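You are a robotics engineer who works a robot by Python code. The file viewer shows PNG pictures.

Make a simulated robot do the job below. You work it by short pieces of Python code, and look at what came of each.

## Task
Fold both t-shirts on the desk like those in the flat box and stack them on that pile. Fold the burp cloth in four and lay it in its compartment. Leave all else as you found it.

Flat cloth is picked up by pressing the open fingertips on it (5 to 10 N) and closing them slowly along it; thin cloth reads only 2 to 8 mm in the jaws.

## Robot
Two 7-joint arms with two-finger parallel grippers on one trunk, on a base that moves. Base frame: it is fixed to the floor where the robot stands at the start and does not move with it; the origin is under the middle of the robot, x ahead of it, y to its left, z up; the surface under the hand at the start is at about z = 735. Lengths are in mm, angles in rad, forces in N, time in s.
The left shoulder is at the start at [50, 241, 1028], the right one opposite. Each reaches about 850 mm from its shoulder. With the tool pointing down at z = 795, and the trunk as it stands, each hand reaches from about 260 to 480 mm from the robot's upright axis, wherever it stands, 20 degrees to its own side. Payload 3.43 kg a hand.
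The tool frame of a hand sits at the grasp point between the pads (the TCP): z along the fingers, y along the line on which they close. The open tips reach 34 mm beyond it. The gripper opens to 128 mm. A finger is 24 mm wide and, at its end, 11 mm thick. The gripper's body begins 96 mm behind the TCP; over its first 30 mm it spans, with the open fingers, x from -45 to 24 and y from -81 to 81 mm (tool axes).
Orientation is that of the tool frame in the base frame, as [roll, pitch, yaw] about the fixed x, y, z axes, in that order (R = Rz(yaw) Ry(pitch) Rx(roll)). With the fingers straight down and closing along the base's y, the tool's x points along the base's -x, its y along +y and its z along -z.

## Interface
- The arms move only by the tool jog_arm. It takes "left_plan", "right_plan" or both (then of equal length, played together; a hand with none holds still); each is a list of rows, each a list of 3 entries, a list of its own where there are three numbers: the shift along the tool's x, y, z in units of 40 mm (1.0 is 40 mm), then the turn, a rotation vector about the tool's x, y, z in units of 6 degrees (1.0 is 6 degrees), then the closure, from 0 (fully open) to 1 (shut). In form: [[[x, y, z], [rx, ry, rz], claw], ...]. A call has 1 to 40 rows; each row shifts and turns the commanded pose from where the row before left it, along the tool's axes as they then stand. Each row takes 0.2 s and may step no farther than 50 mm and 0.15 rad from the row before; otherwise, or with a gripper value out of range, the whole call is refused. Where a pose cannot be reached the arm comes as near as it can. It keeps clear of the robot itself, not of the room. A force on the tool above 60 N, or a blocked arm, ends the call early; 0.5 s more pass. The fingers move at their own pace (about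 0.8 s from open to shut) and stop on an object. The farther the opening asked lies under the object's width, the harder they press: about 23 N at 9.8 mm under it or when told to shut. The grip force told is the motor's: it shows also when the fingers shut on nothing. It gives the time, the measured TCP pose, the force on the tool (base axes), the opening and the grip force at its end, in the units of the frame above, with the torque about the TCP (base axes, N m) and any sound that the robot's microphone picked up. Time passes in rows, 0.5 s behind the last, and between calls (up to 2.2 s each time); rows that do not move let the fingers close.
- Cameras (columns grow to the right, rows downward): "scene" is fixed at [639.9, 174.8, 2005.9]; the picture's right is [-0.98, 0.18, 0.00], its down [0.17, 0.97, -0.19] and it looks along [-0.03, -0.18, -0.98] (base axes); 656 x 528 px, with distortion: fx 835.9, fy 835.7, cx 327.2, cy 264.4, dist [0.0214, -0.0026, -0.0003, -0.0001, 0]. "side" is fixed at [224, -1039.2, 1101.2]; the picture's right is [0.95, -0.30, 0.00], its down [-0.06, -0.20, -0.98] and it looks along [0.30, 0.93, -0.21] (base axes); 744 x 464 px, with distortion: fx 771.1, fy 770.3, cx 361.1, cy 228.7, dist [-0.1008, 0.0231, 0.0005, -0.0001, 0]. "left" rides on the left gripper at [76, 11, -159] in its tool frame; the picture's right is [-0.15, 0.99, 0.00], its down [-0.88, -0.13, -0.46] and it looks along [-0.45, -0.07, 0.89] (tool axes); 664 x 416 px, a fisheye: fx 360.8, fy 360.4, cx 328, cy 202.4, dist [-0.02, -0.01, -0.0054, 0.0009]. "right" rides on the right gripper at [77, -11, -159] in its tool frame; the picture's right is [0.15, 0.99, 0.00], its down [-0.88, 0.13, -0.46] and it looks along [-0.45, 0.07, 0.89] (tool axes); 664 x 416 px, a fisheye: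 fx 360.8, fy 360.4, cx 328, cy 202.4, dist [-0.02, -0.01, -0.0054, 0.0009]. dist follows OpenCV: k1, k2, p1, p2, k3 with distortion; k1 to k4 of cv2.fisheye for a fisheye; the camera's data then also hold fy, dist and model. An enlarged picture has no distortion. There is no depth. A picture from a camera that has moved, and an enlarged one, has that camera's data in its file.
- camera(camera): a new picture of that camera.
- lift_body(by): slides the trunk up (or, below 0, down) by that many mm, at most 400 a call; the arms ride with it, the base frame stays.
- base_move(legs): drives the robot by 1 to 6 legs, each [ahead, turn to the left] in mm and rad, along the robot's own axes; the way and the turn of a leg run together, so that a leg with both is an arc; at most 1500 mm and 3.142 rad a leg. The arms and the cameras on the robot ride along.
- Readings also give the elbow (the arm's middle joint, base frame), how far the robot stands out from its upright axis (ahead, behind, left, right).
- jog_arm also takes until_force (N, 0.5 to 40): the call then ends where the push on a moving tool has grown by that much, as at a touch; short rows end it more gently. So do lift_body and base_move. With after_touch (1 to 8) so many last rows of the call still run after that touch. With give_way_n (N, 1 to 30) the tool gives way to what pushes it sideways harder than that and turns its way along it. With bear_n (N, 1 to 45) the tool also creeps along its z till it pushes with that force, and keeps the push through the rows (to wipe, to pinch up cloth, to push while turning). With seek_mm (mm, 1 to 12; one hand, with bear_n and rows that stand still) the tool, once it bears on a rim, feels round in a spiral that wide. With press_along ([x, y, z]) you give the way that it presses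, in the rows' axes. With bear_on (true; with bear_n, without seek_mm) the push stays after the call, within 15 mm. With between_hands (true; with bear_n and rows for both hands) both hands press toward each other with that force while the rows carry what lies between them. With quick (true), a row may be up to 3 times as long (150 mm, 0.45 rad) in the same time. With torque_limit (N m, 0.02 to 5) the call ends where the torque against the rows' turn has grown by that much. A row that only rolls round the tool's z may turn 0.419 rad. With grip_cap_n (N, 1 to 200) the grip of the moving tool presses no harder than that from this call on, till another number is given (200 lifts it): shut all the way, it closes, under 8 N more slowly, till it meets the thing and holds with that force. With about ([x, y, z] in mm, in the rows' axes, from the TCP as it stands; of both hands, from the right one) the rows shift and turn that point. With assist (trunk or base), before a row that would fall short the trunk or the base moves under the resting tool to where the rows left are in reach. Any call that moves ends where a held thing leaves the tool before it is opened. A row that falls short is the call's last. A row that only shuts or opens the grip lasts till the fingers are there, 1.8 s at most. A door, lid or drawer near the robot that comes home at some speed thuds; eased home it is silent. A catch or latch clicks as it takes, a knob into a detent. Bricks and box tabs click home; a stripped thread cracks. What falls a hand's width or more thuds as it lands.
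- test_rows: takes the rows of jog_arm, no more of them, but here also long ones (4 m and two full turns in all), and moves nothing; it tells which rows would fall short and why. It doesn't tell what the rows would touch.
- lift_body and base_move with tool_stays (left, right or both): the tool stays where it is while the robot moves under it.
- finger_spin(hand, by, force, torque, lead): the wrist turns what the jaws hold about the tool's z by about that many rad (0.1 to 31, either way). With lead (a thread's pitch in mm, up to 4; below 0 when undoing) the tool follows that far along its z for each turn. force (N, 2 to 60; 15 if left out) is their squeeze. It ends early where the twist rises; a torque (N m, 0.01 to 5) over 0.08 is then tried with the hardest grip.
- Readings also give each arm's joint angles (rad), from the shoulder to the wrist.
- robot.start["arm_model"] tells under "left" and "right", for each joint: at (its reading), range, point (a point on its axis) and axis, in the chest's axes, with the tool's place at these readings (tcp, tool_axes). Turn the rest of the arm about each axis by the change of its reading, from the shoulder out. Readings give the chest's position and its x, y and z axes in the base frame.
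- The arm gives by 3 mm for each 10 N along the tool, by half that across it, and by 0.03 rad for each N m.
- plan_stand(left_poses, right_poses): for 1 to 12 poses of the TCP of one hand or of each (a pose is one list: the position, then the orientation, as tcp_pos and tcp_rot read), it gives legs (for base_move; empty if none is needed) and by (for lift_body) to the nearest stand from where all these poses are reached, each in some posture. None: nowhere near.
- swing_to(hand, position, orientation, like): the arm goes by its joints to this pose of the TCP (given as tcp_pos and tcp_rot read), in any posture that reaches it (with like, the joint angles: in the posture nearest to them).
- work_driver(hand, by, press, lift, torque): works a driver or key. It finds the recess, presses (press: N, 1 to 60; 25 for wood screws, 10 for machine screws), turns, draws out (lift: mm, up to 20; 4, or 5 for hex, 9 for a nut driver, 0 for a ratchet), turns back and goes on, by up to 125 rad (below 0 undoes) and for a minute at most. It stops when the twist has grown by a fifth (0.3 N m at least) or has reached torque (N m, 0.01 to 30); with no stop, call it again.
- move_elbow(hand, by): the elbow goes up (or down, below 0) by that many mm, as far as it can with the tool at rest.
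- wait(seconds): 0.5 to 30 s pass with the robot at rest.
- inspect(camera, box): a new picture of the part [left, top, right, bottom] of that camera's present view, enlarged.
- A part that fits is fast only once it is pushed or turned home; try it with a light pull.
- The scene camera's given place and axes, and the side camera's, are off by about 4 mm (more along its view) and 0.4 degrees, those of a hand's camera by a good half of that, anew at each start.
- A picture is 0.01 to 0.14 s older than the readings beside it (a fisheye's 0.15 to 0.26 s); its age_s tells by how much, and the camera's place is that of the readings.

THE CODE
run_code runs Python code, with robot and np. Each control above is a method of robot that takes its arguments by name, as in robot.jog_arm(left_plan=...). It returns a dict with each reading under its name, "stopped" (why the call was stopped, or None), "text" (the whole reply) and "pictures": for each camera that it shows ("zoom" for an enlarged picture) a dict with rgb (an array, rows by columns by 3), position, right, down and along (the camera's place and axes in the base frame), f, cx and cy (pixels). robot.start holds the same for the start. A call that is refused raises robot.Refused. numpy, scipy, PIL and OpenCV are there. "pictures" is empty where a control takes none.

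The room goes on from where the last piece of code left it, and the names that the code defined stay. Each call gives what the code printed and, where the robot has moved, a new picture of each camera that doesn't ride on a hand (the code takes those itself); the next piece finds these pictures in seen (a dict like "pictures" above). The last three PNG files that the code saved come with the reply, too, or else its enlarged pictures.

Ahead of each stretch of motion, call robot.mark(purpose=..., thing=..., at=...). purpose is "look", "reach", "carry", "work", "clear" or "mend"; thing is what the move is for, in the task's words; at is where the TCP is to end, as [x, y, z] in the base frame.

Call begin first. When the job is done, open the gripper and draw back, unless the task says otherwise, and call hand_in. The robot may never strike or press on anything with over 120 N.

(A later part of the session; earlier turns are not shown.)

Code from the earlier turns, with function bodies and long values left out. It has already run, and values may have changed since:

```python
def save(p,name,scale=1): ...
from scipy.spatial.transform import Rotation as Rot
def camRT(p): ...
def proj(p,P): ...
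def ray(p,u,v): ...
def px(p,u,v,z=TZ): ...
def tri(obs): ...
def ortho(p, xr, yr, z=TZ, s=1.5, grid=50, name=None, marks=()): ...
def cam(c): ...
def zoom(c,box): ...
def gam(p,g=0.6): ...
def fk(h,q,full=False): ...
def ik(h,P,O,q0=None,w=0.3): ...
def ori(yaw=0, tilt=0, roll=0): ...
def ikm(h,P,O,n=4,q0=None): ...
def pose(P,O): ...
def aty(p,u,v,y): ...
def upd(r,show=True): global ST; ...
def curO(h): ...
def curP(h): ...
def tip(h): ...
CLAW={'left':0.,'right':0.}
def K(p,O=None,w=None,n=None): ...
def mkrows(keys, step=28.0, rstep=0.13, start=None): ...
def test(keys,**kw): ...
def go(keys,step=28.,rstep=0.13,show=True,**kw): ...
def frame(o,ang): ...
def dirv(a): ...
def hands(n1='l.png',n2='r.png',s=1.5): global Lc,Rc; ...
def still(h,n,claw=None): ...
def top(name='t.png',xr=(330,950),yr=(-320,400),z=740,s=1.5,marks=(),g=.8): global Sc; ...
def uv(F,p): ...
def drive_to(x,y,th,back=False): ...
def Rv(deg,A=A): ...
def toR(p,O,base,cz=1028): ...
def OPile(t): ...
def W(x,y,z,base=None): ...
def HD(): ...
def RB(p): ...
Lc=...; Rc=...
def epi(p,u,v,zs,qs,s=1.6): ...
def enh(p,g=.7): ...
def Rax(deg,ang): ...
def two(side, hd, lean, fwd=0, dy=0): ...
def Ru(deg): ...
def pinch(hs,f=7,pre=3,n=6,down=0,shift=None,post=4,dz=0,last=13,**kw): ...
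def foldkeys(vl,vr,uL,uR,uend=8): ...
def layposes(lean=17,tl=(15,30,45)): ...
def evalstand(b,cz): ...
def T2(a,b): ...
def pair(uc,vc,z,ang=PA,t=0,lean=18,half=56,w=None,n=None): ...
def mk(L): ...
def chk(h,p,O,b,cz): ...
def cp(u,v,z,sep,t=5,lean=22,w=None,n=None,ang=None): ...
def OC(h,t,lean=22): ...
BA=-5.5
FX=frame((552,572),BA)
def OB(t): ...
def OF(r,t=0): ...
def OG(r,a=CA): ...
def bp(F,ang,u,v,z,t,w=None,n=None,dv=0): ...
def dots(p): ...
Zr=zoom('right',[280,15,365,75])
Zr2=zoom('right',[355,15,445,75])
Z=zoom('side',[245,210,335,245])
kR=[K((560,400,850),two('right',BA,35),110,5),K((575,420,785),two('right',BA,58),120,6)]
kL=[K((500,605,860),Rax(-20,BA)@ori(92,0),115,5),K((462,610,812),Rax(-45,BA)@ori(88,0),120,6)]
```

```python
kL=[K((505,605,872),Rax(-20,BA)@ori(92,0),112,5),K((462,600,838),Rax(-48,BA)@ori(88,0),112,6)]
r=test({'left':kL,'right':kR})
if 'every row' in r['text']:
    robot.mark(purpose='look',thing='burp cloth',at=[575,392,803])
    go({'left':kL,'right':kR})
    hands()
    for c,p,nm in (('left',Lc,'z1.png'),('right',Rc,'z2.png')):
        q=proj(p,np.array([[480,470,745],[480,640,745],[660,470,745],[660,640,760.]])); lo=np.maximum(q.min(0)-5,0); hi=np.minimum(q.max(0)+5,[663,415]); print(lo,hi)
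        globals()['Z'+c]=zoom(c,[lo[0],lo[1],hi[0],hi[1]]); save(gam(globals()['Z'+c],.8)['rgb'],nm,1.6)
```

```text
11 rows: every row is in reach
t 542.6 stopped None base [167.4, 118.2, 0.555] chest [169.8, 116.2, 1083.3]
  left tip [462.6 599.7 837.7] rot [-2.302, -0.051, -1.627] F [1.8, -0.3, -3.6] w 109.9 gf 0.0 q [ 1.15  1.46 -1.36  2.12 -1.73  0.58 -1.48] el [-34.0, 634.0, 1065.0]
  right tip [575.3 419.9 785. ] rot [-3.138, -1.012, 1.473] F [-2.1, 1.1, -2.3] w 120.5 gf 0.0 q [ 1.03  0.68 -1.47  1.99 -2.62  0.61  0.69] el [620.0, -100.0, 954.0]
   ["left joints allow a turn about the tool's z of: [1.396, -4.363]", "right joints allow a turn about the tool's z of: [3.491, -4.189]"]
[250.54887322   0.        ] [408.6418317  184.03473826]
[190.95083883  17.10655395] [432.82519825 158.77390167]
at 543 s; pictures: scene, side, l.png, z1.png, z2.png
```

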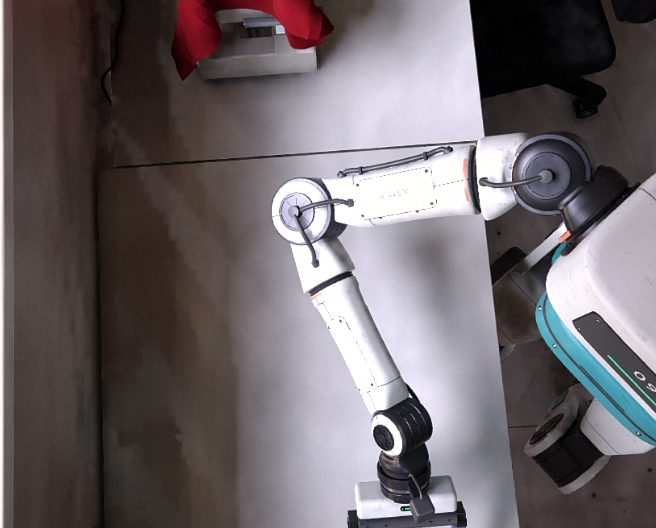

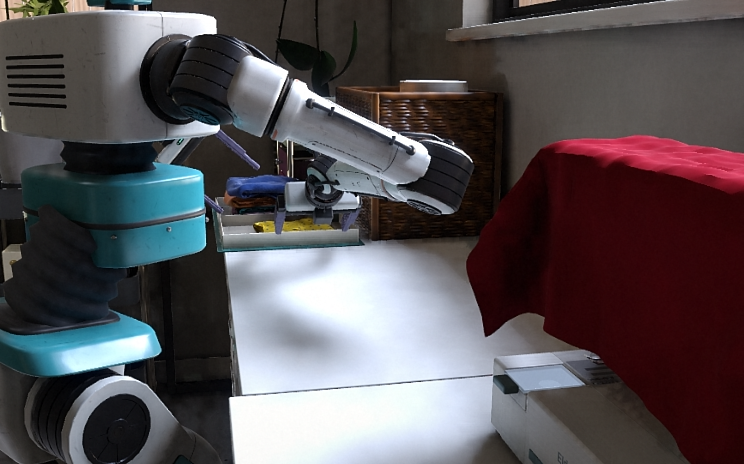

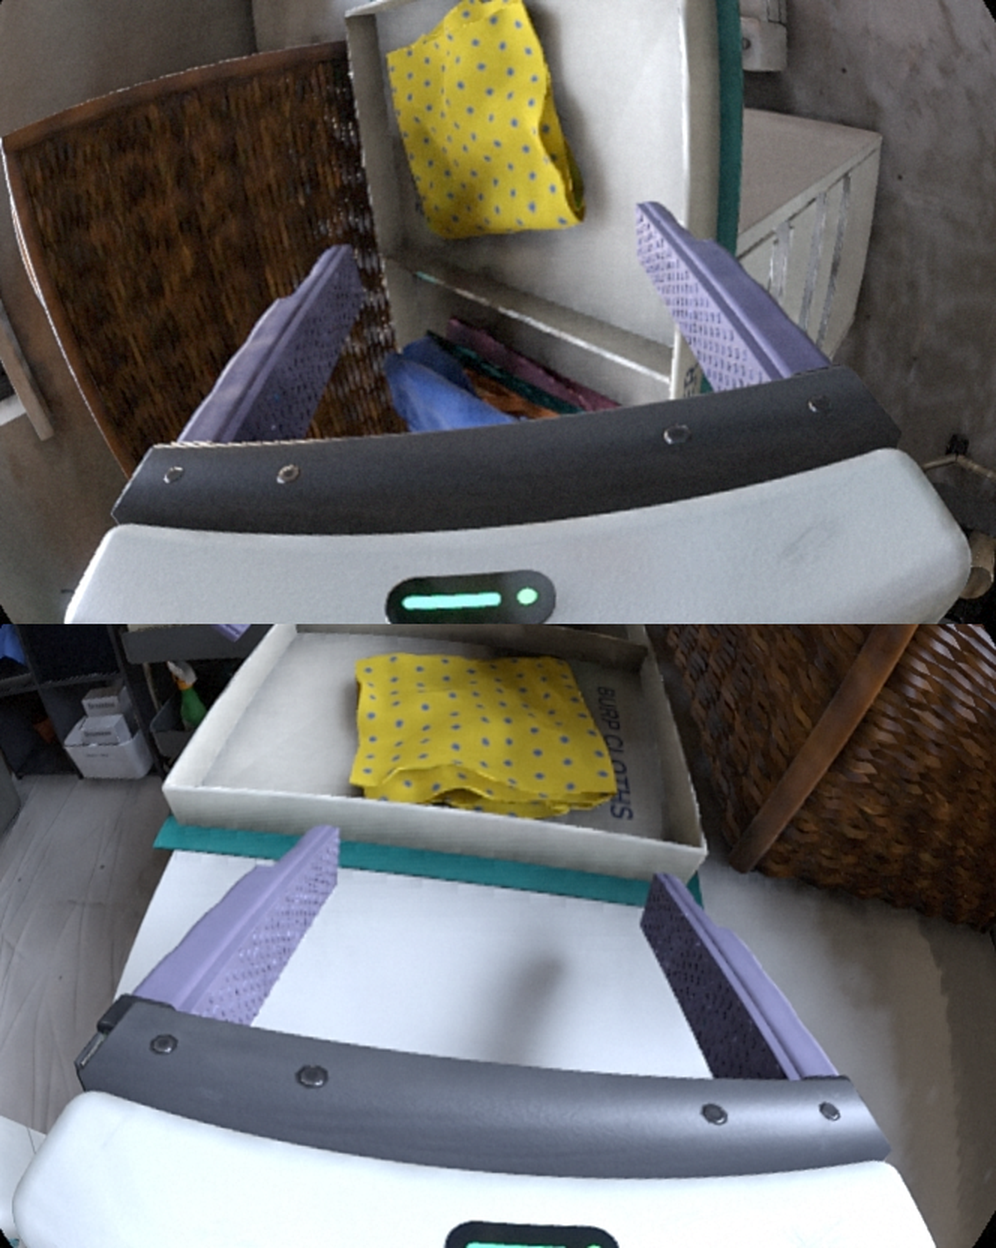

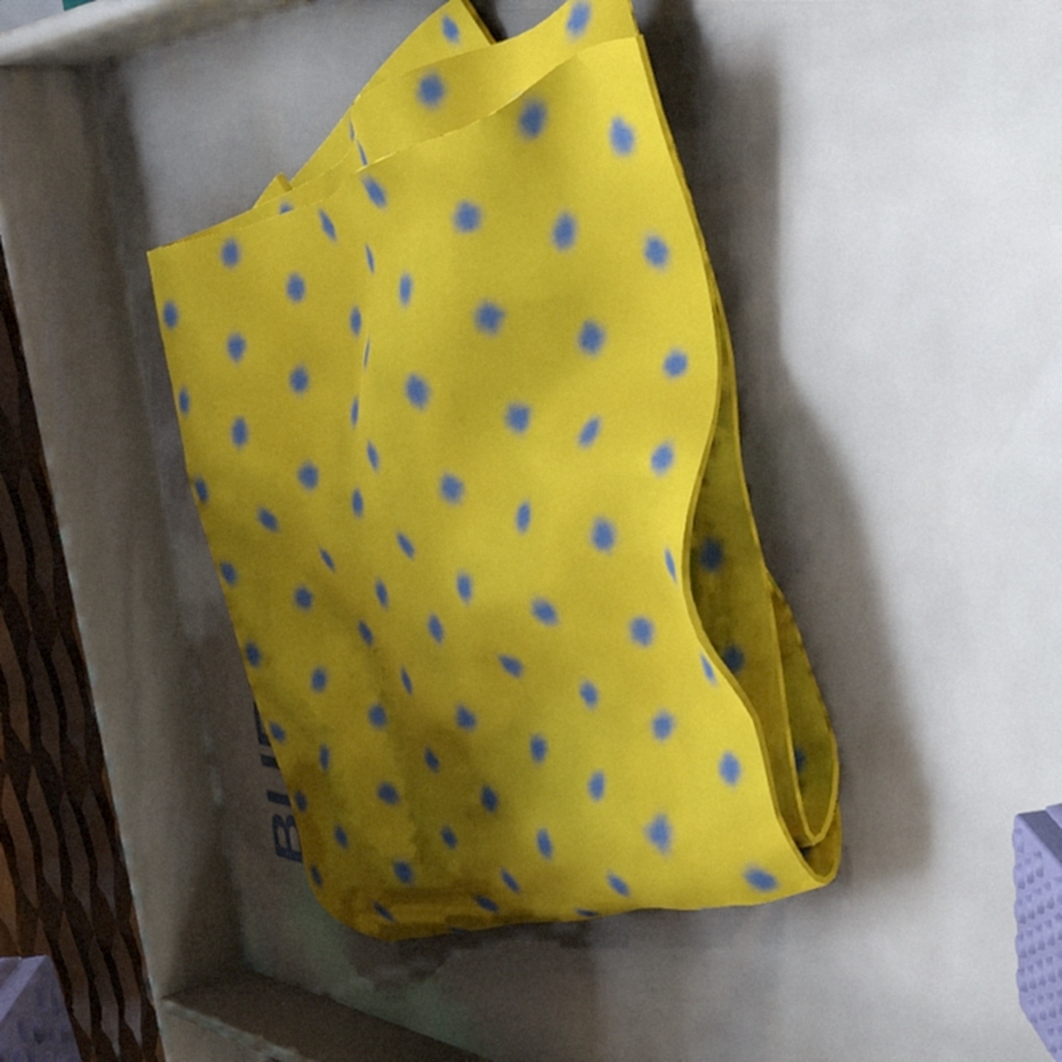

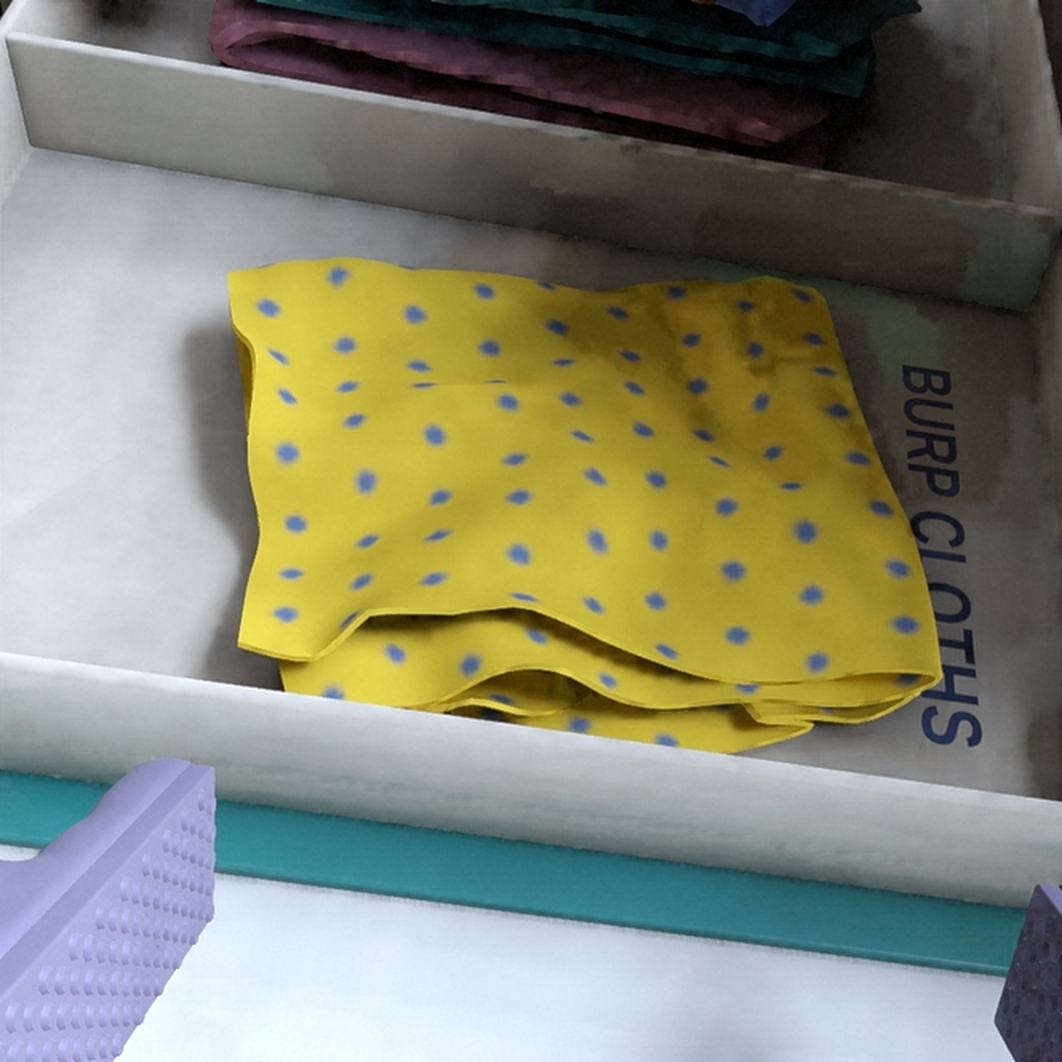

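```python
Za=zoom('right',[235,75,335,140]); save(gam(Za,.7)['rgb'],'z1.png',1.7)
Zb=zoom('right',[325,80,420,140]); save(gam(Zb,.7)['rgb'],'z2.png',1.7)
Zc=zoom('left',[335,50,405,160]); save(gam(Zc,.6)['rgb'],'z3.png',1.5)
```

```text
at 543 s; pictures: z1.png, z2.png, z3.png
```

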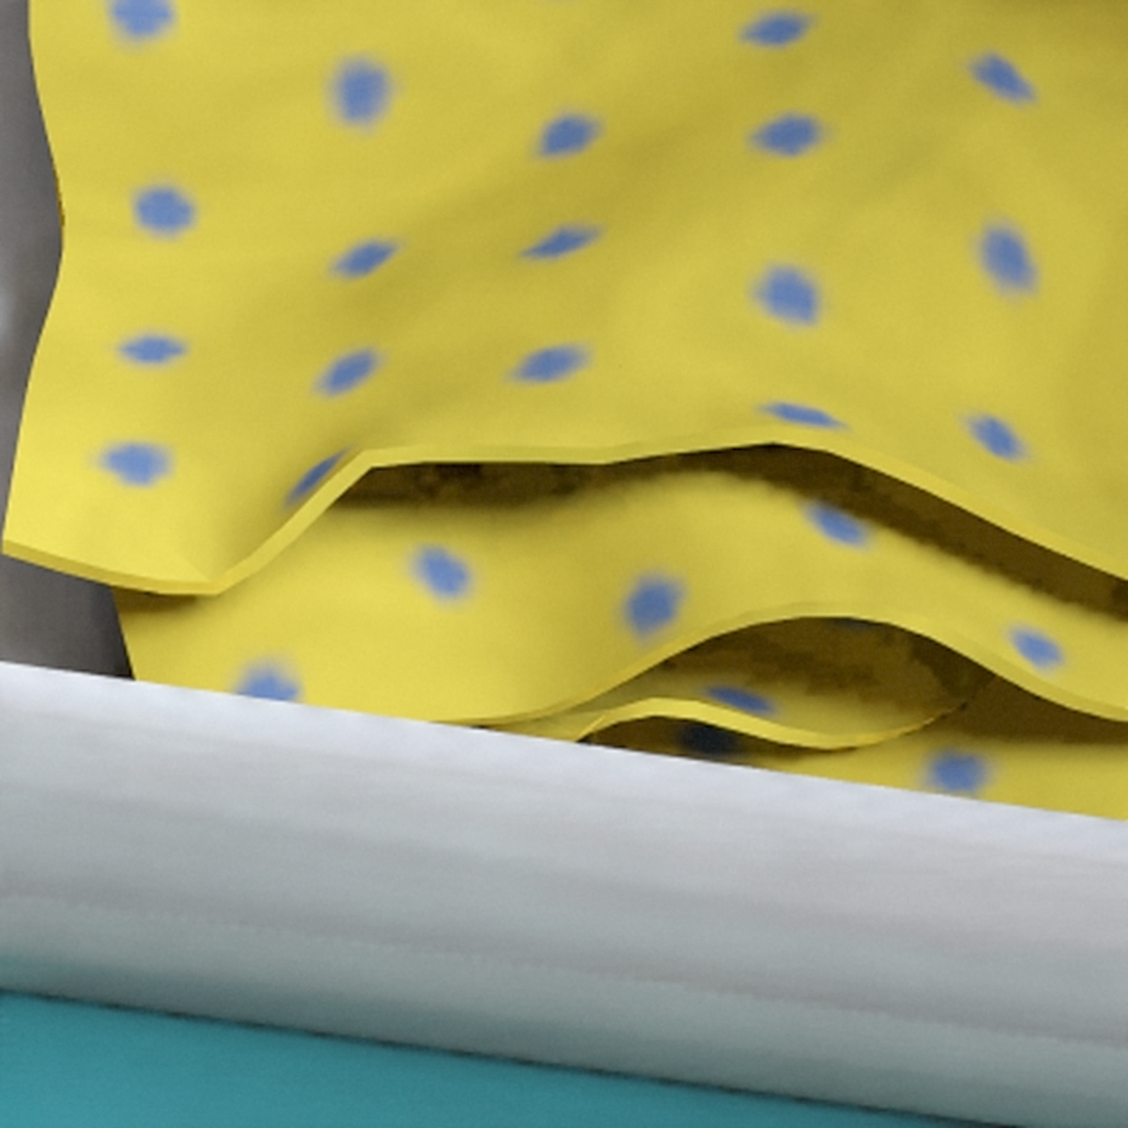

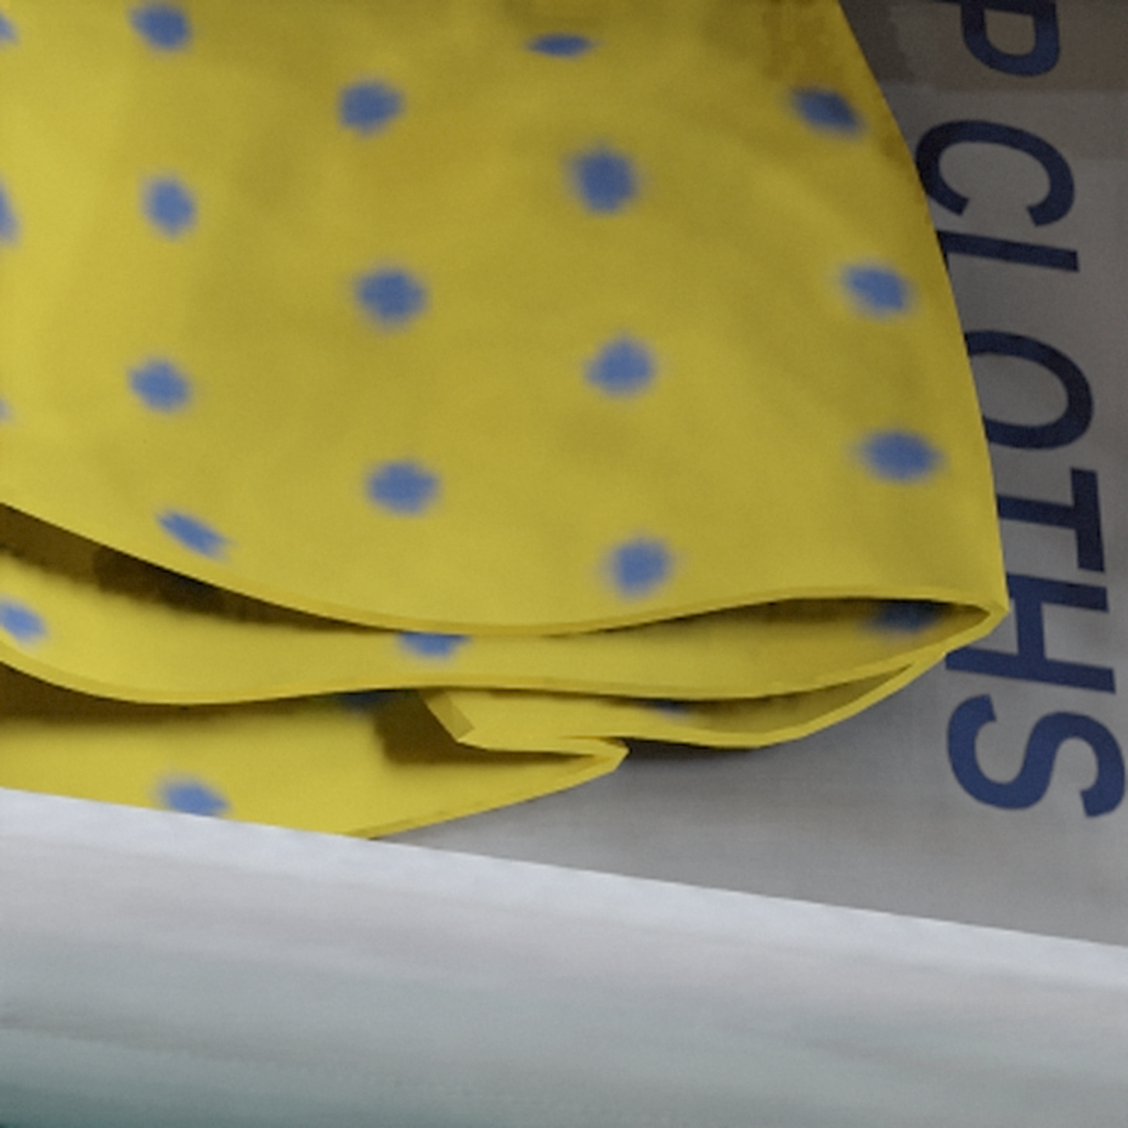

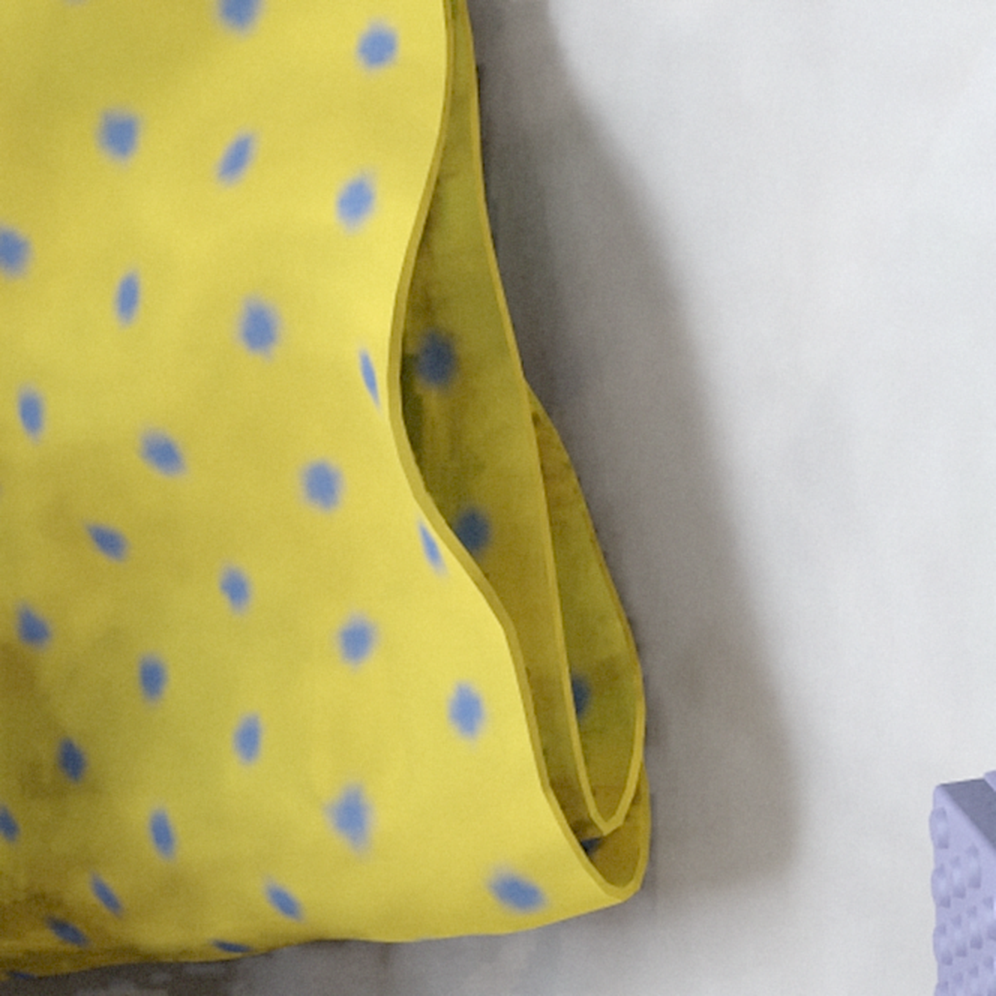

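```python
Zd=zoom('left',[270,0,370,50]); save(gam(Zd,.7)['rgb'],'z3.png',1.5)
print('L4 corner',px(Zr,752/1.6,750/1.6,743), 'edgeB',px(Zr,900/1.6,750/1.6,743),px(Zr,1060/1.6,700/1.6,743))
print('L2 edge',[px(Zr,a/1.6,b/1.6,z).round(1) for a,b,z in ((278,668,745),(450,600,746),(672,585,750),(900,562,756),(1060,550,752))])
print('wall top inner',[px(Zr,a/1.6,b/1.6,770).round(1) for a,b in ((30,697),(1060,880))])
print('wall top inner (oblique)',[px(Za,a/1.7,b/1.7,770).round(1) for a,b in ((0,662),(1125,820))])
print('pleat',tri([(Zr2,467/1.6,612/1.6),(Zb,467/1.7,742/1.7)]))
print('far corner',tri([(Zr2,922/1.6,535/1.6),(Zb,1005/1.7,610/1.7)]))
print('L1 corner',tri([(Zr,127/1.6,458/1.6),(Za,3/1.7,545/1.7)]))
print('dot on L4',tri([(Zr2,250/1.6,643/1.6),(Zb,192/1.7,797/1.7)]))
```

```text
L4 corner [557.74467016 477.73816946 743.        ] edgeB [569.87685167 478.37500755 743.        ] [582.70674259 482.84152103 743.        ]
L2 edge [array([519. , 481.6, 745. ]), array([532.7, 487.3, 746. ]), array([550.2, 488.8, 750. ]), array([567.6, 490.5, 756. ]), array([580.6, 492.7, 752. ])]
wall top inner [array([501.8, 475.8, 770. ]), array([580.1, 467. , 770. ])]
wall top inner (oblique) [array([510.6, 472. , 770. ]), array([581.9, 465.7, 770. ])]
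pleat (array([610.6550831 , 492.99557709, 748.8508612 ]), [np.float64(0.1626114295389057), np.float64(0.16261142953913044)])
far corner (array([647.13937602, 499.72308938, 758.6027466 ]), [np.float64(0.2735327089124408), np.float64(0.2735327089122321)])
L1 corner (array([507.25269955, 494.2234536 , 758.10711169]), [np.float64(0.5147722348997096), np.float64(0.5147722348997963)])
dot on L4 (array([592.06071404, 490.03164615, 744.58957736]), [np.float64(0.33609131341625437), np.float64(0.33609131341625487)])
at 543 s; pictures: z3.png
```

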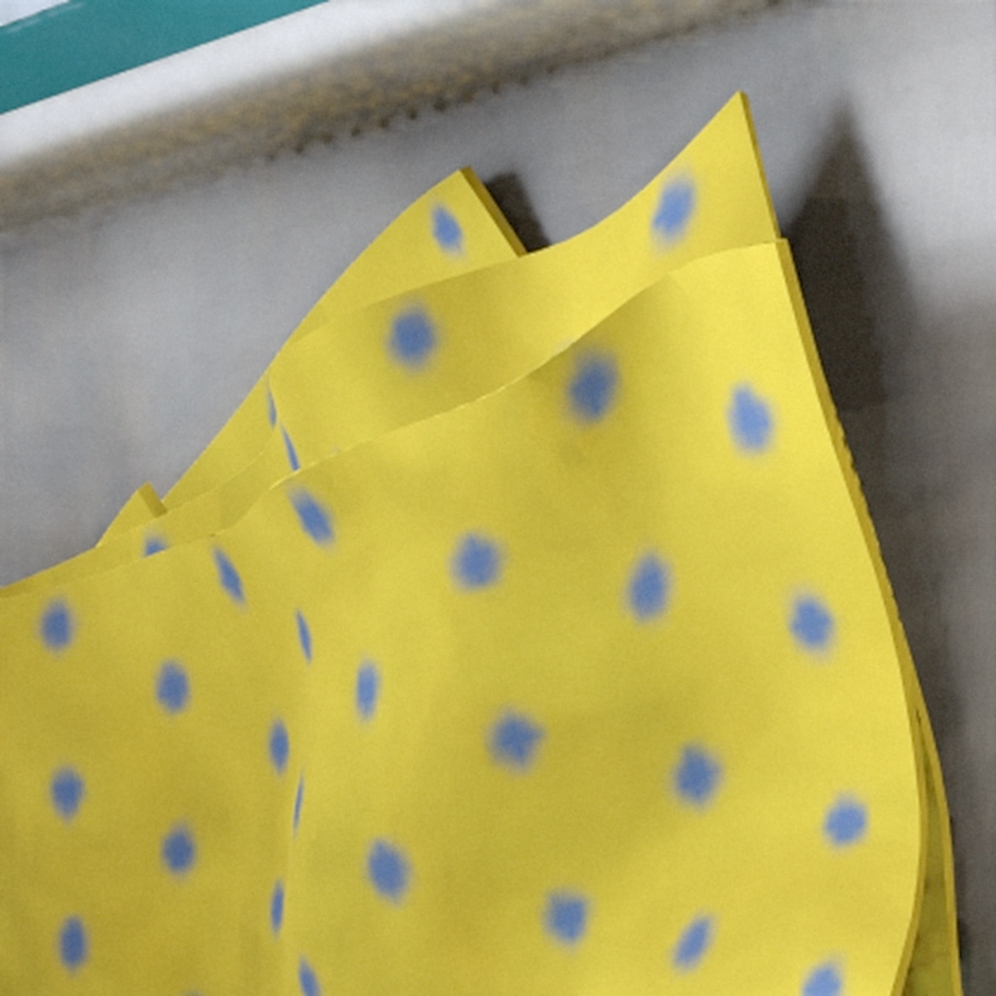

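```python
OR=ori(-2,0); OLp=Rax(-8,BA)@two('left',BA,36)
cR=np.array([568,481.,0])-25.5*dirv(88)
kR=[K((570,425,825),Rot.from_matrix(curO('right')).as_matrix()@Rot.from_rotvec(.5*Rot.from_matrix(curO('right').T@OR).as_rotvec()).as_matrix(),60,7),K((cR[0],cR[1],792),OR,40,7)]
kL=[K((545,590,860),Rax(-25,BA)@two('left',BA,20),50,7),K((634,523,785),OLp,0,7)]
r=test({'left':kL,'right':kR})
# clearance to the basket
O=OLp; p=kL[-1]['p']
print('left body corners u',[round(uv(FX,p+O@np.array([a,b,c]))[0]) for a in (-45,24) for b in (-81,81) for c in (-130,-160)])
r=test({'left':kL+[K((634,523,752),OLp,0,2)]*2,'right':kR+[K((cR[0],cR[1],744),OR,40,2),K((cR[0]-32,cR[1],744),OR,40,2)]})
```

```text
16 rows: left hand would fall short: row 15, 16 (row 15: joint 4 at its end (1 is at the shoulder); short by 9.0 mm and 0.017 rad; no clear posture reaches the last pose from here; it does with the base 100.0 mm ahead and 0.0 to the left; it does with the tool turned by [-0.087, -0.419, 0.297] rad about the base axes; with assist the robot looks for a place from which the rows are in reach)
left body corners u [156, 152, -5, -8, 150, 147, -10, -14]
20 rows: left hand would fall short: row 15, 16, 17 (row 15: the arm is stretched; short by 11.0 mm and 0.035 rad; no clear posture reaches the last pose from here; it does with the base 100.0 mm ahead and 0.0 to the left; it does with the tool turned by [-0.087, -0.419, 0.297] rad about the base axes; with assist the robot looks for a place from which the rows are in reach)
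at 543 s; pictures: scene, side
```

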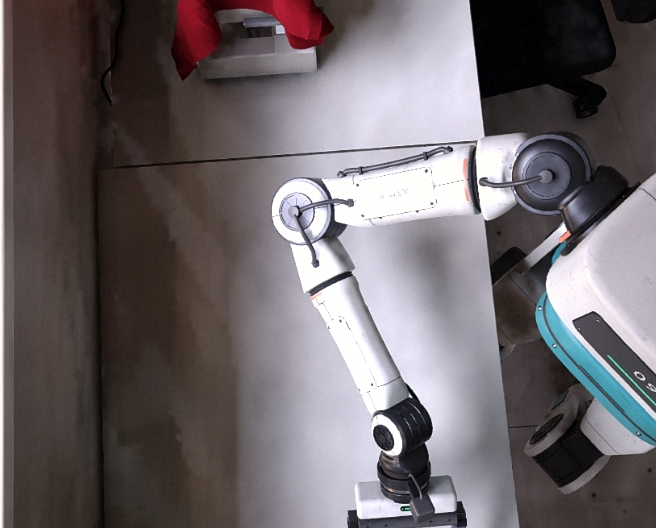

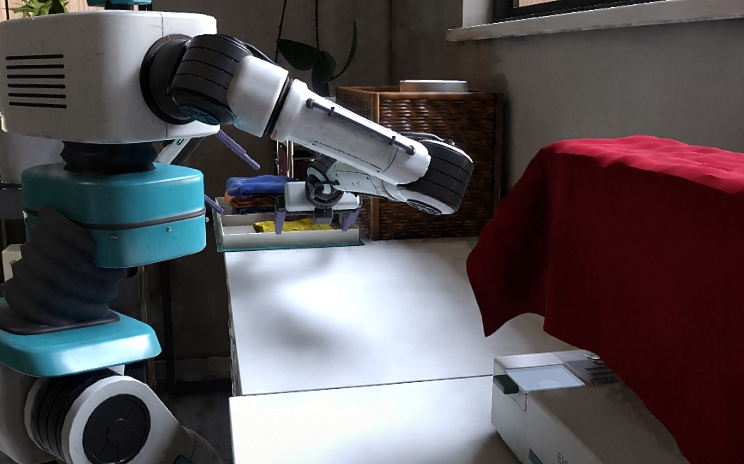

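```python
for t,l in ((16,36),(22,34),(22,40),(28,36)):
    OLp=Rax(-t,BA)@two('left',BA,l)
    kL=[K((545,590,860),Rax(-30,BA)@two('left',BA,20),50,7),K((634,523,785),OLp,0,7)]
    print(t,l,'cam',(np.array([634,523,752])+OLp@np.array([76,11,-193])).round())
    r=test({'left':kL+[K((634,523,752),OLp,0,2)]*2,'right':kR+[K((cR[0],cR[1],744),OR,40,2),K((cR[0]-32,cR[1],744),OR,40,2)]})
```

```text
16 36 cam [573. 581. 942.]
20 rows: left hand would fall short: row 17 (row 17: the arm is stretched; short by 10.0 mm and 0.0 rad; the last pose is in reach with the trunk moved by -50.0 mm; with assist the robot looks for a place from which the rows are in reach)
22 34 cam [553. 576. 936.]
20 rows: every row is in reach
22 40 cam [557. 597. 930.]
20 rows: left hand would fall short: row 17 (row 17: the arm is stretched; short by 11.0 mm and 0.0 rad; the last pose is in reach with the trunk moved by -50.0 mm; with assist the robot looks for a place from which the rows are in reach)
28 36 cam [535. 585. 924.]
20 rows: every row is in reach
at 543 s; pictures: scene, side
```

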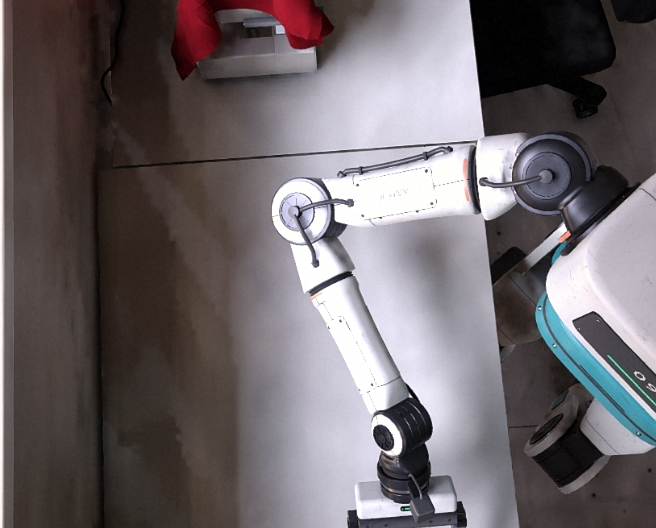

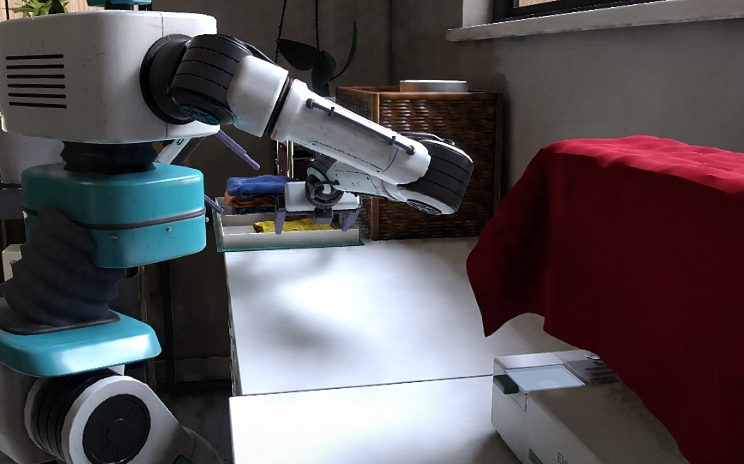

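```python
OLp=Rax(-25,BA)@two('left',BA,34)
kL=[K((545,590,860),Rax(-32,BA)@two('left',BA,20),50,7),K((637,523,785),OLp,0,7)]
r=test({'left':kL+[K((637,523,750),OLp,0,2)]*2,'right':kR+[K((cR[0],cR[1],744),OR,40,2),K((cR[0]-32,cR[1],744),OR,40,2)]})
if 'every row' in r['text']:
    robot.mark(purpose='mend',thing='burp cloth',at=[566,456,826])
    go({'left':kL,'right':kR})
    hands()
    ortho(gam(Rc,.8),(500,680),(410,560),744,5,10,'o1.png',marks=[(568,481)])
```

```text
20 rows: every row is in reach
t 546.4 stopped None base [167.4, 118.2, 0.555] chest [169.7, 116.1, 1084.2]
  left tip [636.2 522.8 784.5] rot [-2.63, -0.53, -1.946] F [-0.1, 0.7, -2.7] w 0.0 gf 18.2 q [ 1.31  0.39 -1.29  0.7  -1.15  1.4  -2.17] el [274.0, 583.0, 1014.0]
  right tip [567.2 455.7 792.2] rot [-3.14, 0.0, 3.103] F [-1.2, -0.8, -1.7] w 39.8 gf 0.0 q [ 1.65 -0.17 -1.81  0.9  -1.35  1.42 -1.5 ] el [558.0, 158.0, 1102.0]
   ["left joints allow a turn about the tool's z of: [0.873, -5.236]", "right joints allow a turn about the tool's z of: [4.538, -1.396]"]
at 546 s; pictures: scene, side, l.png, o1.png
```

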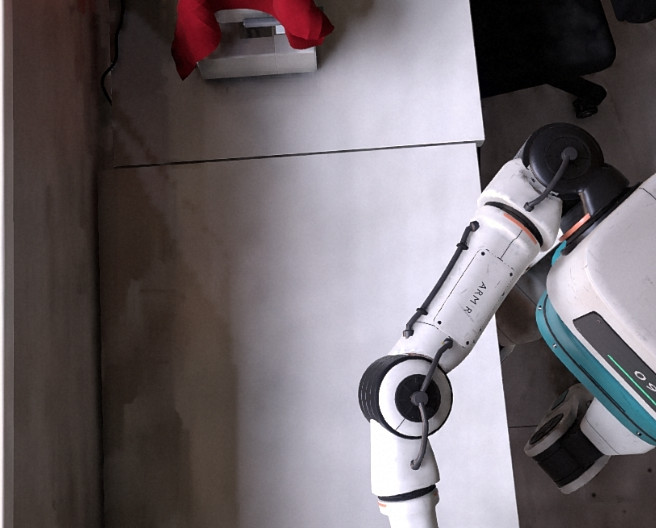

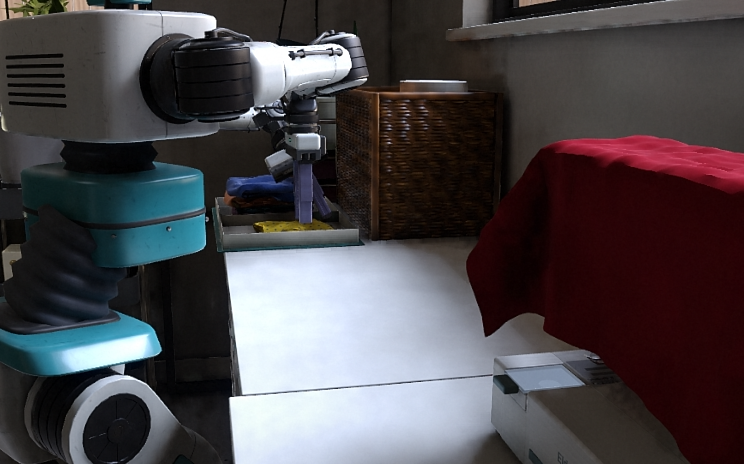

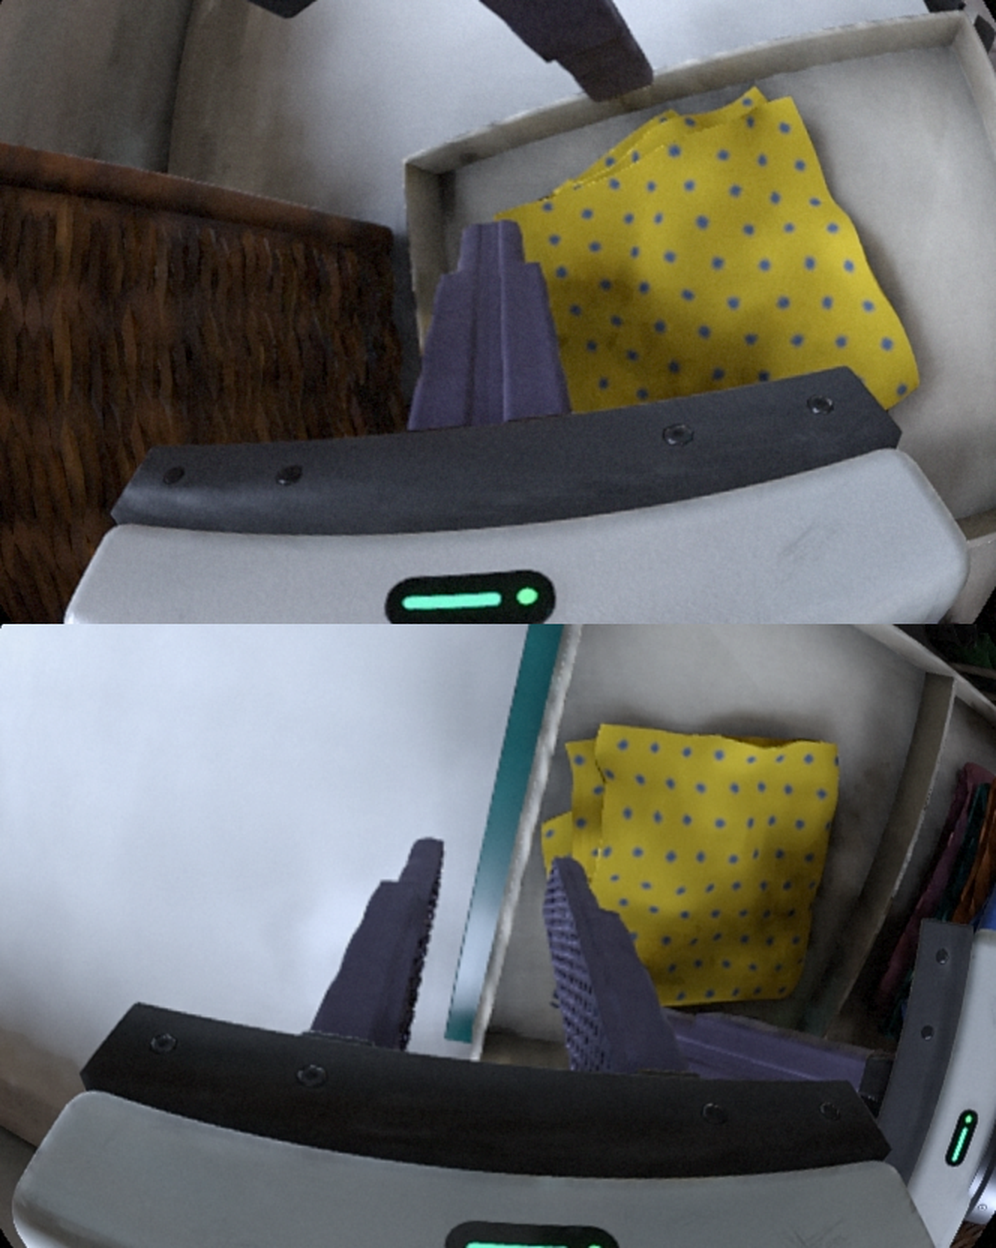

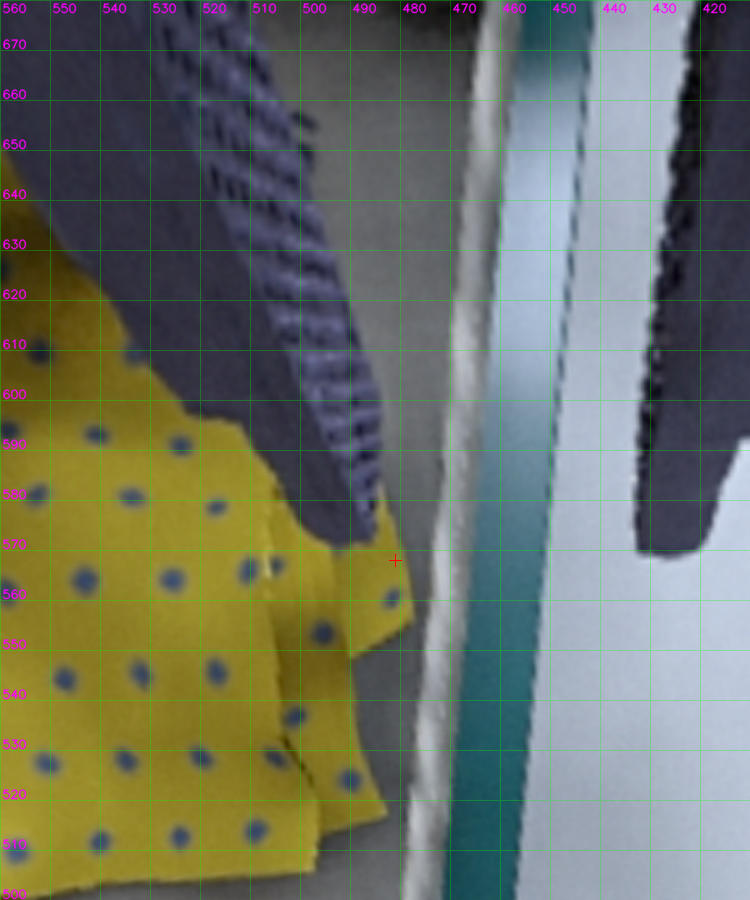

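```python
robot.mark(purpose='mend',thing='burp cloth',at=[565,455,778])
go({'left':[K((637,523,772),OLp,0,4)],'right':[K((565,454.8,756),OR,40,4)]},show=False)
r=go({'left':[K((637,523,748),OLp,0,6)]},until_force=6)
hands()
Zr3=zoom('right',[330,80,450,220]); save(gam(Zr3,.7)['rgb'],'z1.png',1.4)
```

```text
t 549.4 stopped stopped in row 6 (left hand): the force on the tool changed by as much as was asked; the commanded pose now lies on the row's line, as far along as the tool got base [167.4, 118.2, 0.555] chest [169.6, 116.0, 1084.1]
  left tip [637.2 522.9 755.2] rot [-2.63, -0.53, -1.944] F [1.2, 0.1, -0.5] w 0.0 gf 18.3 q [ 1.27  0.35 -1.29  0.62 -1.15  1.37 -2.23] el [280.0, 574.0, 1002.0]
  right tip [564.9 454.8 755.8] rot [-3.142, -0.002, 3.11] F [-1.1, -0.4, -1.1] w 39.8 gf 0.1 q [ 1.58 -0.18 -1.84  0.89 -1.39  1.37 -1.5 ] el [557.0, 160.0, 1083.0]
   ["left joints allow a turn about the tool's z of: [0.698, -5.411]", "stopped in row 6 (left hand): the force on the tool changed by as much as was asked; the commanded pose now lies on the row's line, as far along as the tool got"]
  !! left off by [ 0.2 -0.1  7.2]
at 549 s; pictures: scene, side, l.png, z1.png
```

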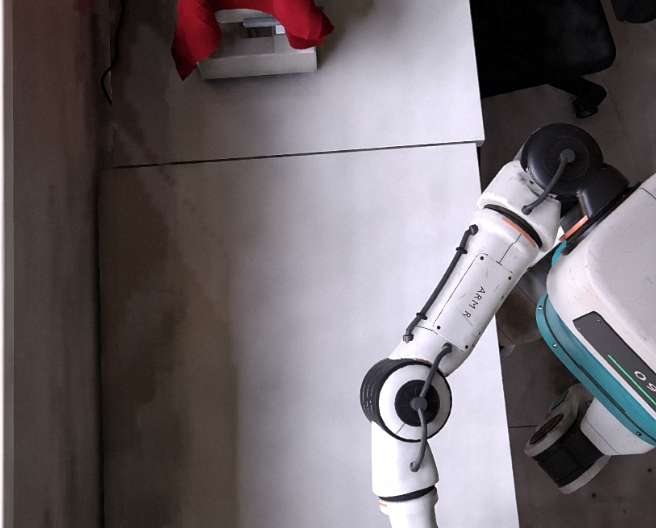

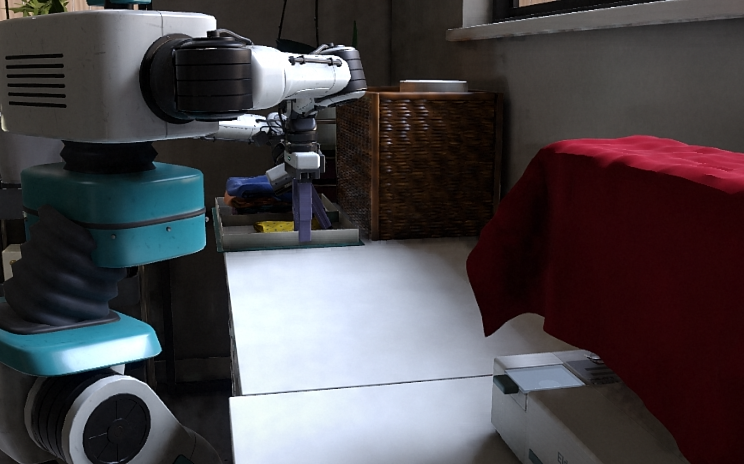

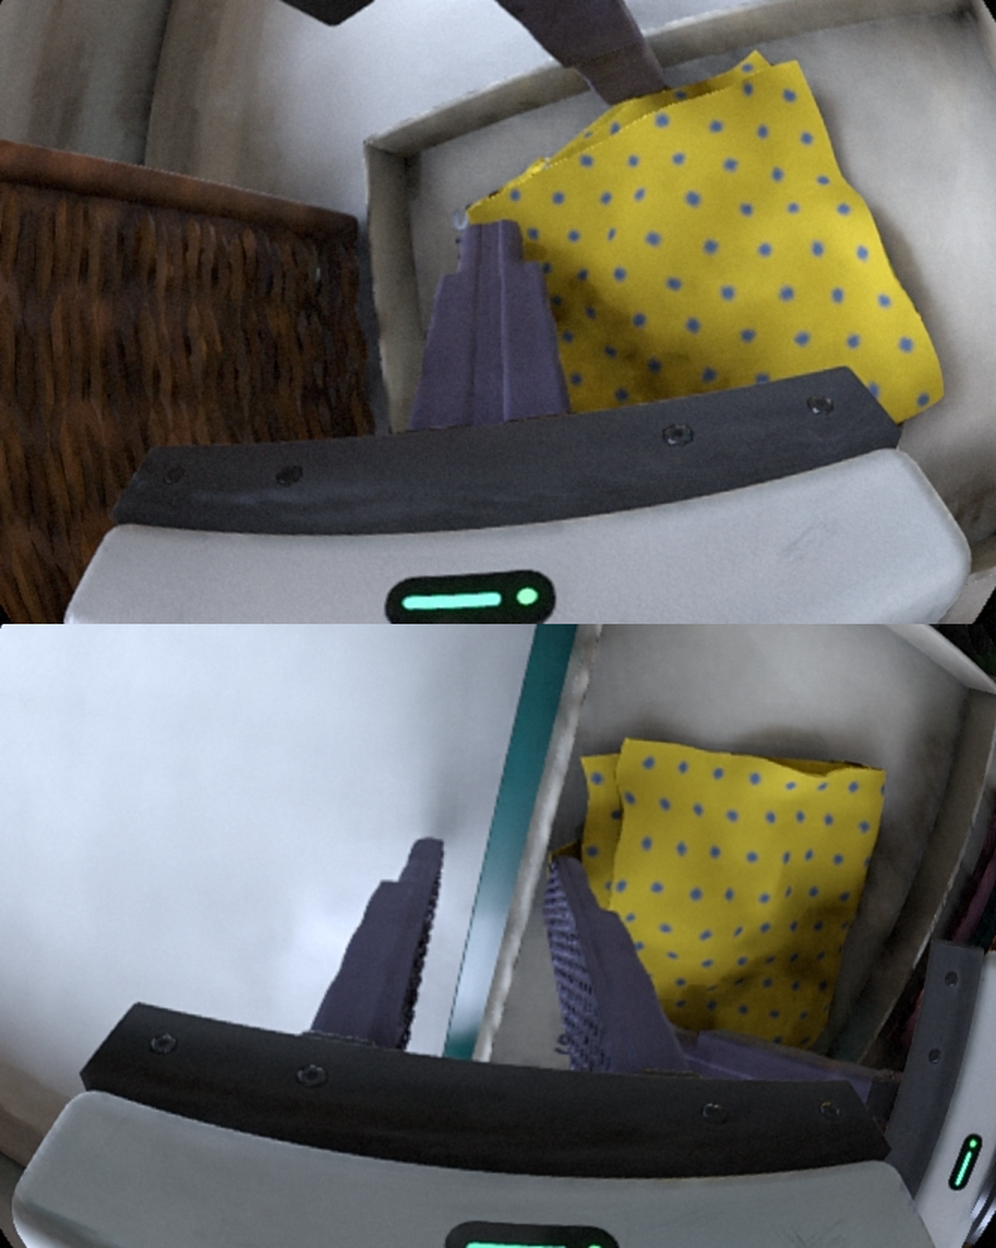

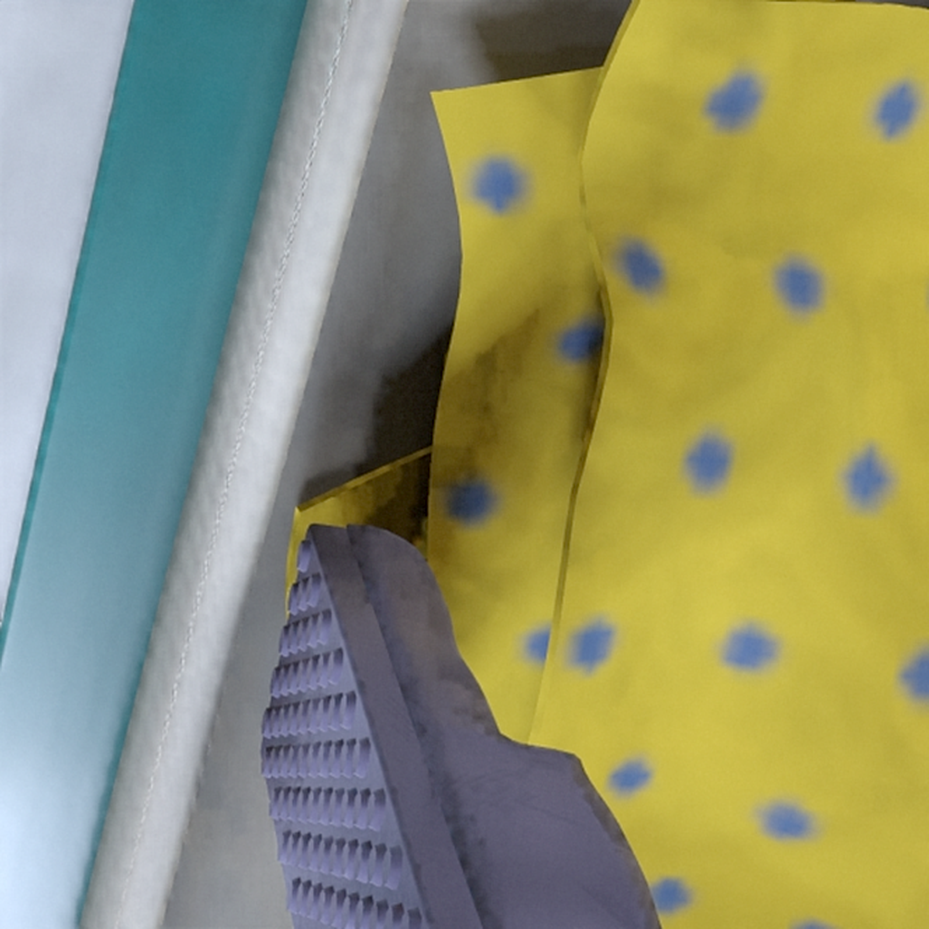

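```python
c=float(CLAW['right']); print(curO('right')[:,0])
rows=[[[0,0,5/40],[0,0,0],c],[[0,0,5/40],[0,0,0],c]]+[[[0,0,0],[0,0,0],c]]*3+[[[d/40,0,0],[0,0,0],c] for d in (3,5,5,5,5,5,3)]
robot.mark(purpose='mend',thing='burp cloth',at=[534,456,778])
r=upd(robot.jog_arm(right_plan=rows,bear_n=5))
hands()
Zr3=zoom('right',[330,80,450,220]); save(gam(Zr3,.7)['rgb'],'z1.png',1.4)
Zl3=zoom('left',[300,20,550,170]); save(gam(Zl3,.7)['rgb'],'z2.png',1.6)
```

```text
[-0.99949899  0.03158734  0.002     ]
t 552.2 stopped None base [167.4, 118.2, 0.555] chest [169.5, 115.9, 1084.2]
  left tip [636.8 522.7 755.2] rot [-2.63, -0.529, -1.944] F [1.6, 0.3, -0.7] w 0.0 gf 17.9 q [ 1.27  0.36 -1.29  0.63 -1.15  1.37 -2.23] el [280.0, 575.0, 1002.0]
  right tip [535.6 456.7 743.5] rot [3.136, 0.004, 3.107] F [2.0, -2.2, 3.1] w 39.8 gf 0.1 q [ 1.57 -0.19 -1.85  0.97 -1.41  1.33 -1.4 ] el [554.0, 163.0, 1079.0]
   ["right joints allow a turn about the tool's z of: [4.363, -1.571]"]
at 552 s; pictures: scene, side, l.png, z1.png, z2.png
```

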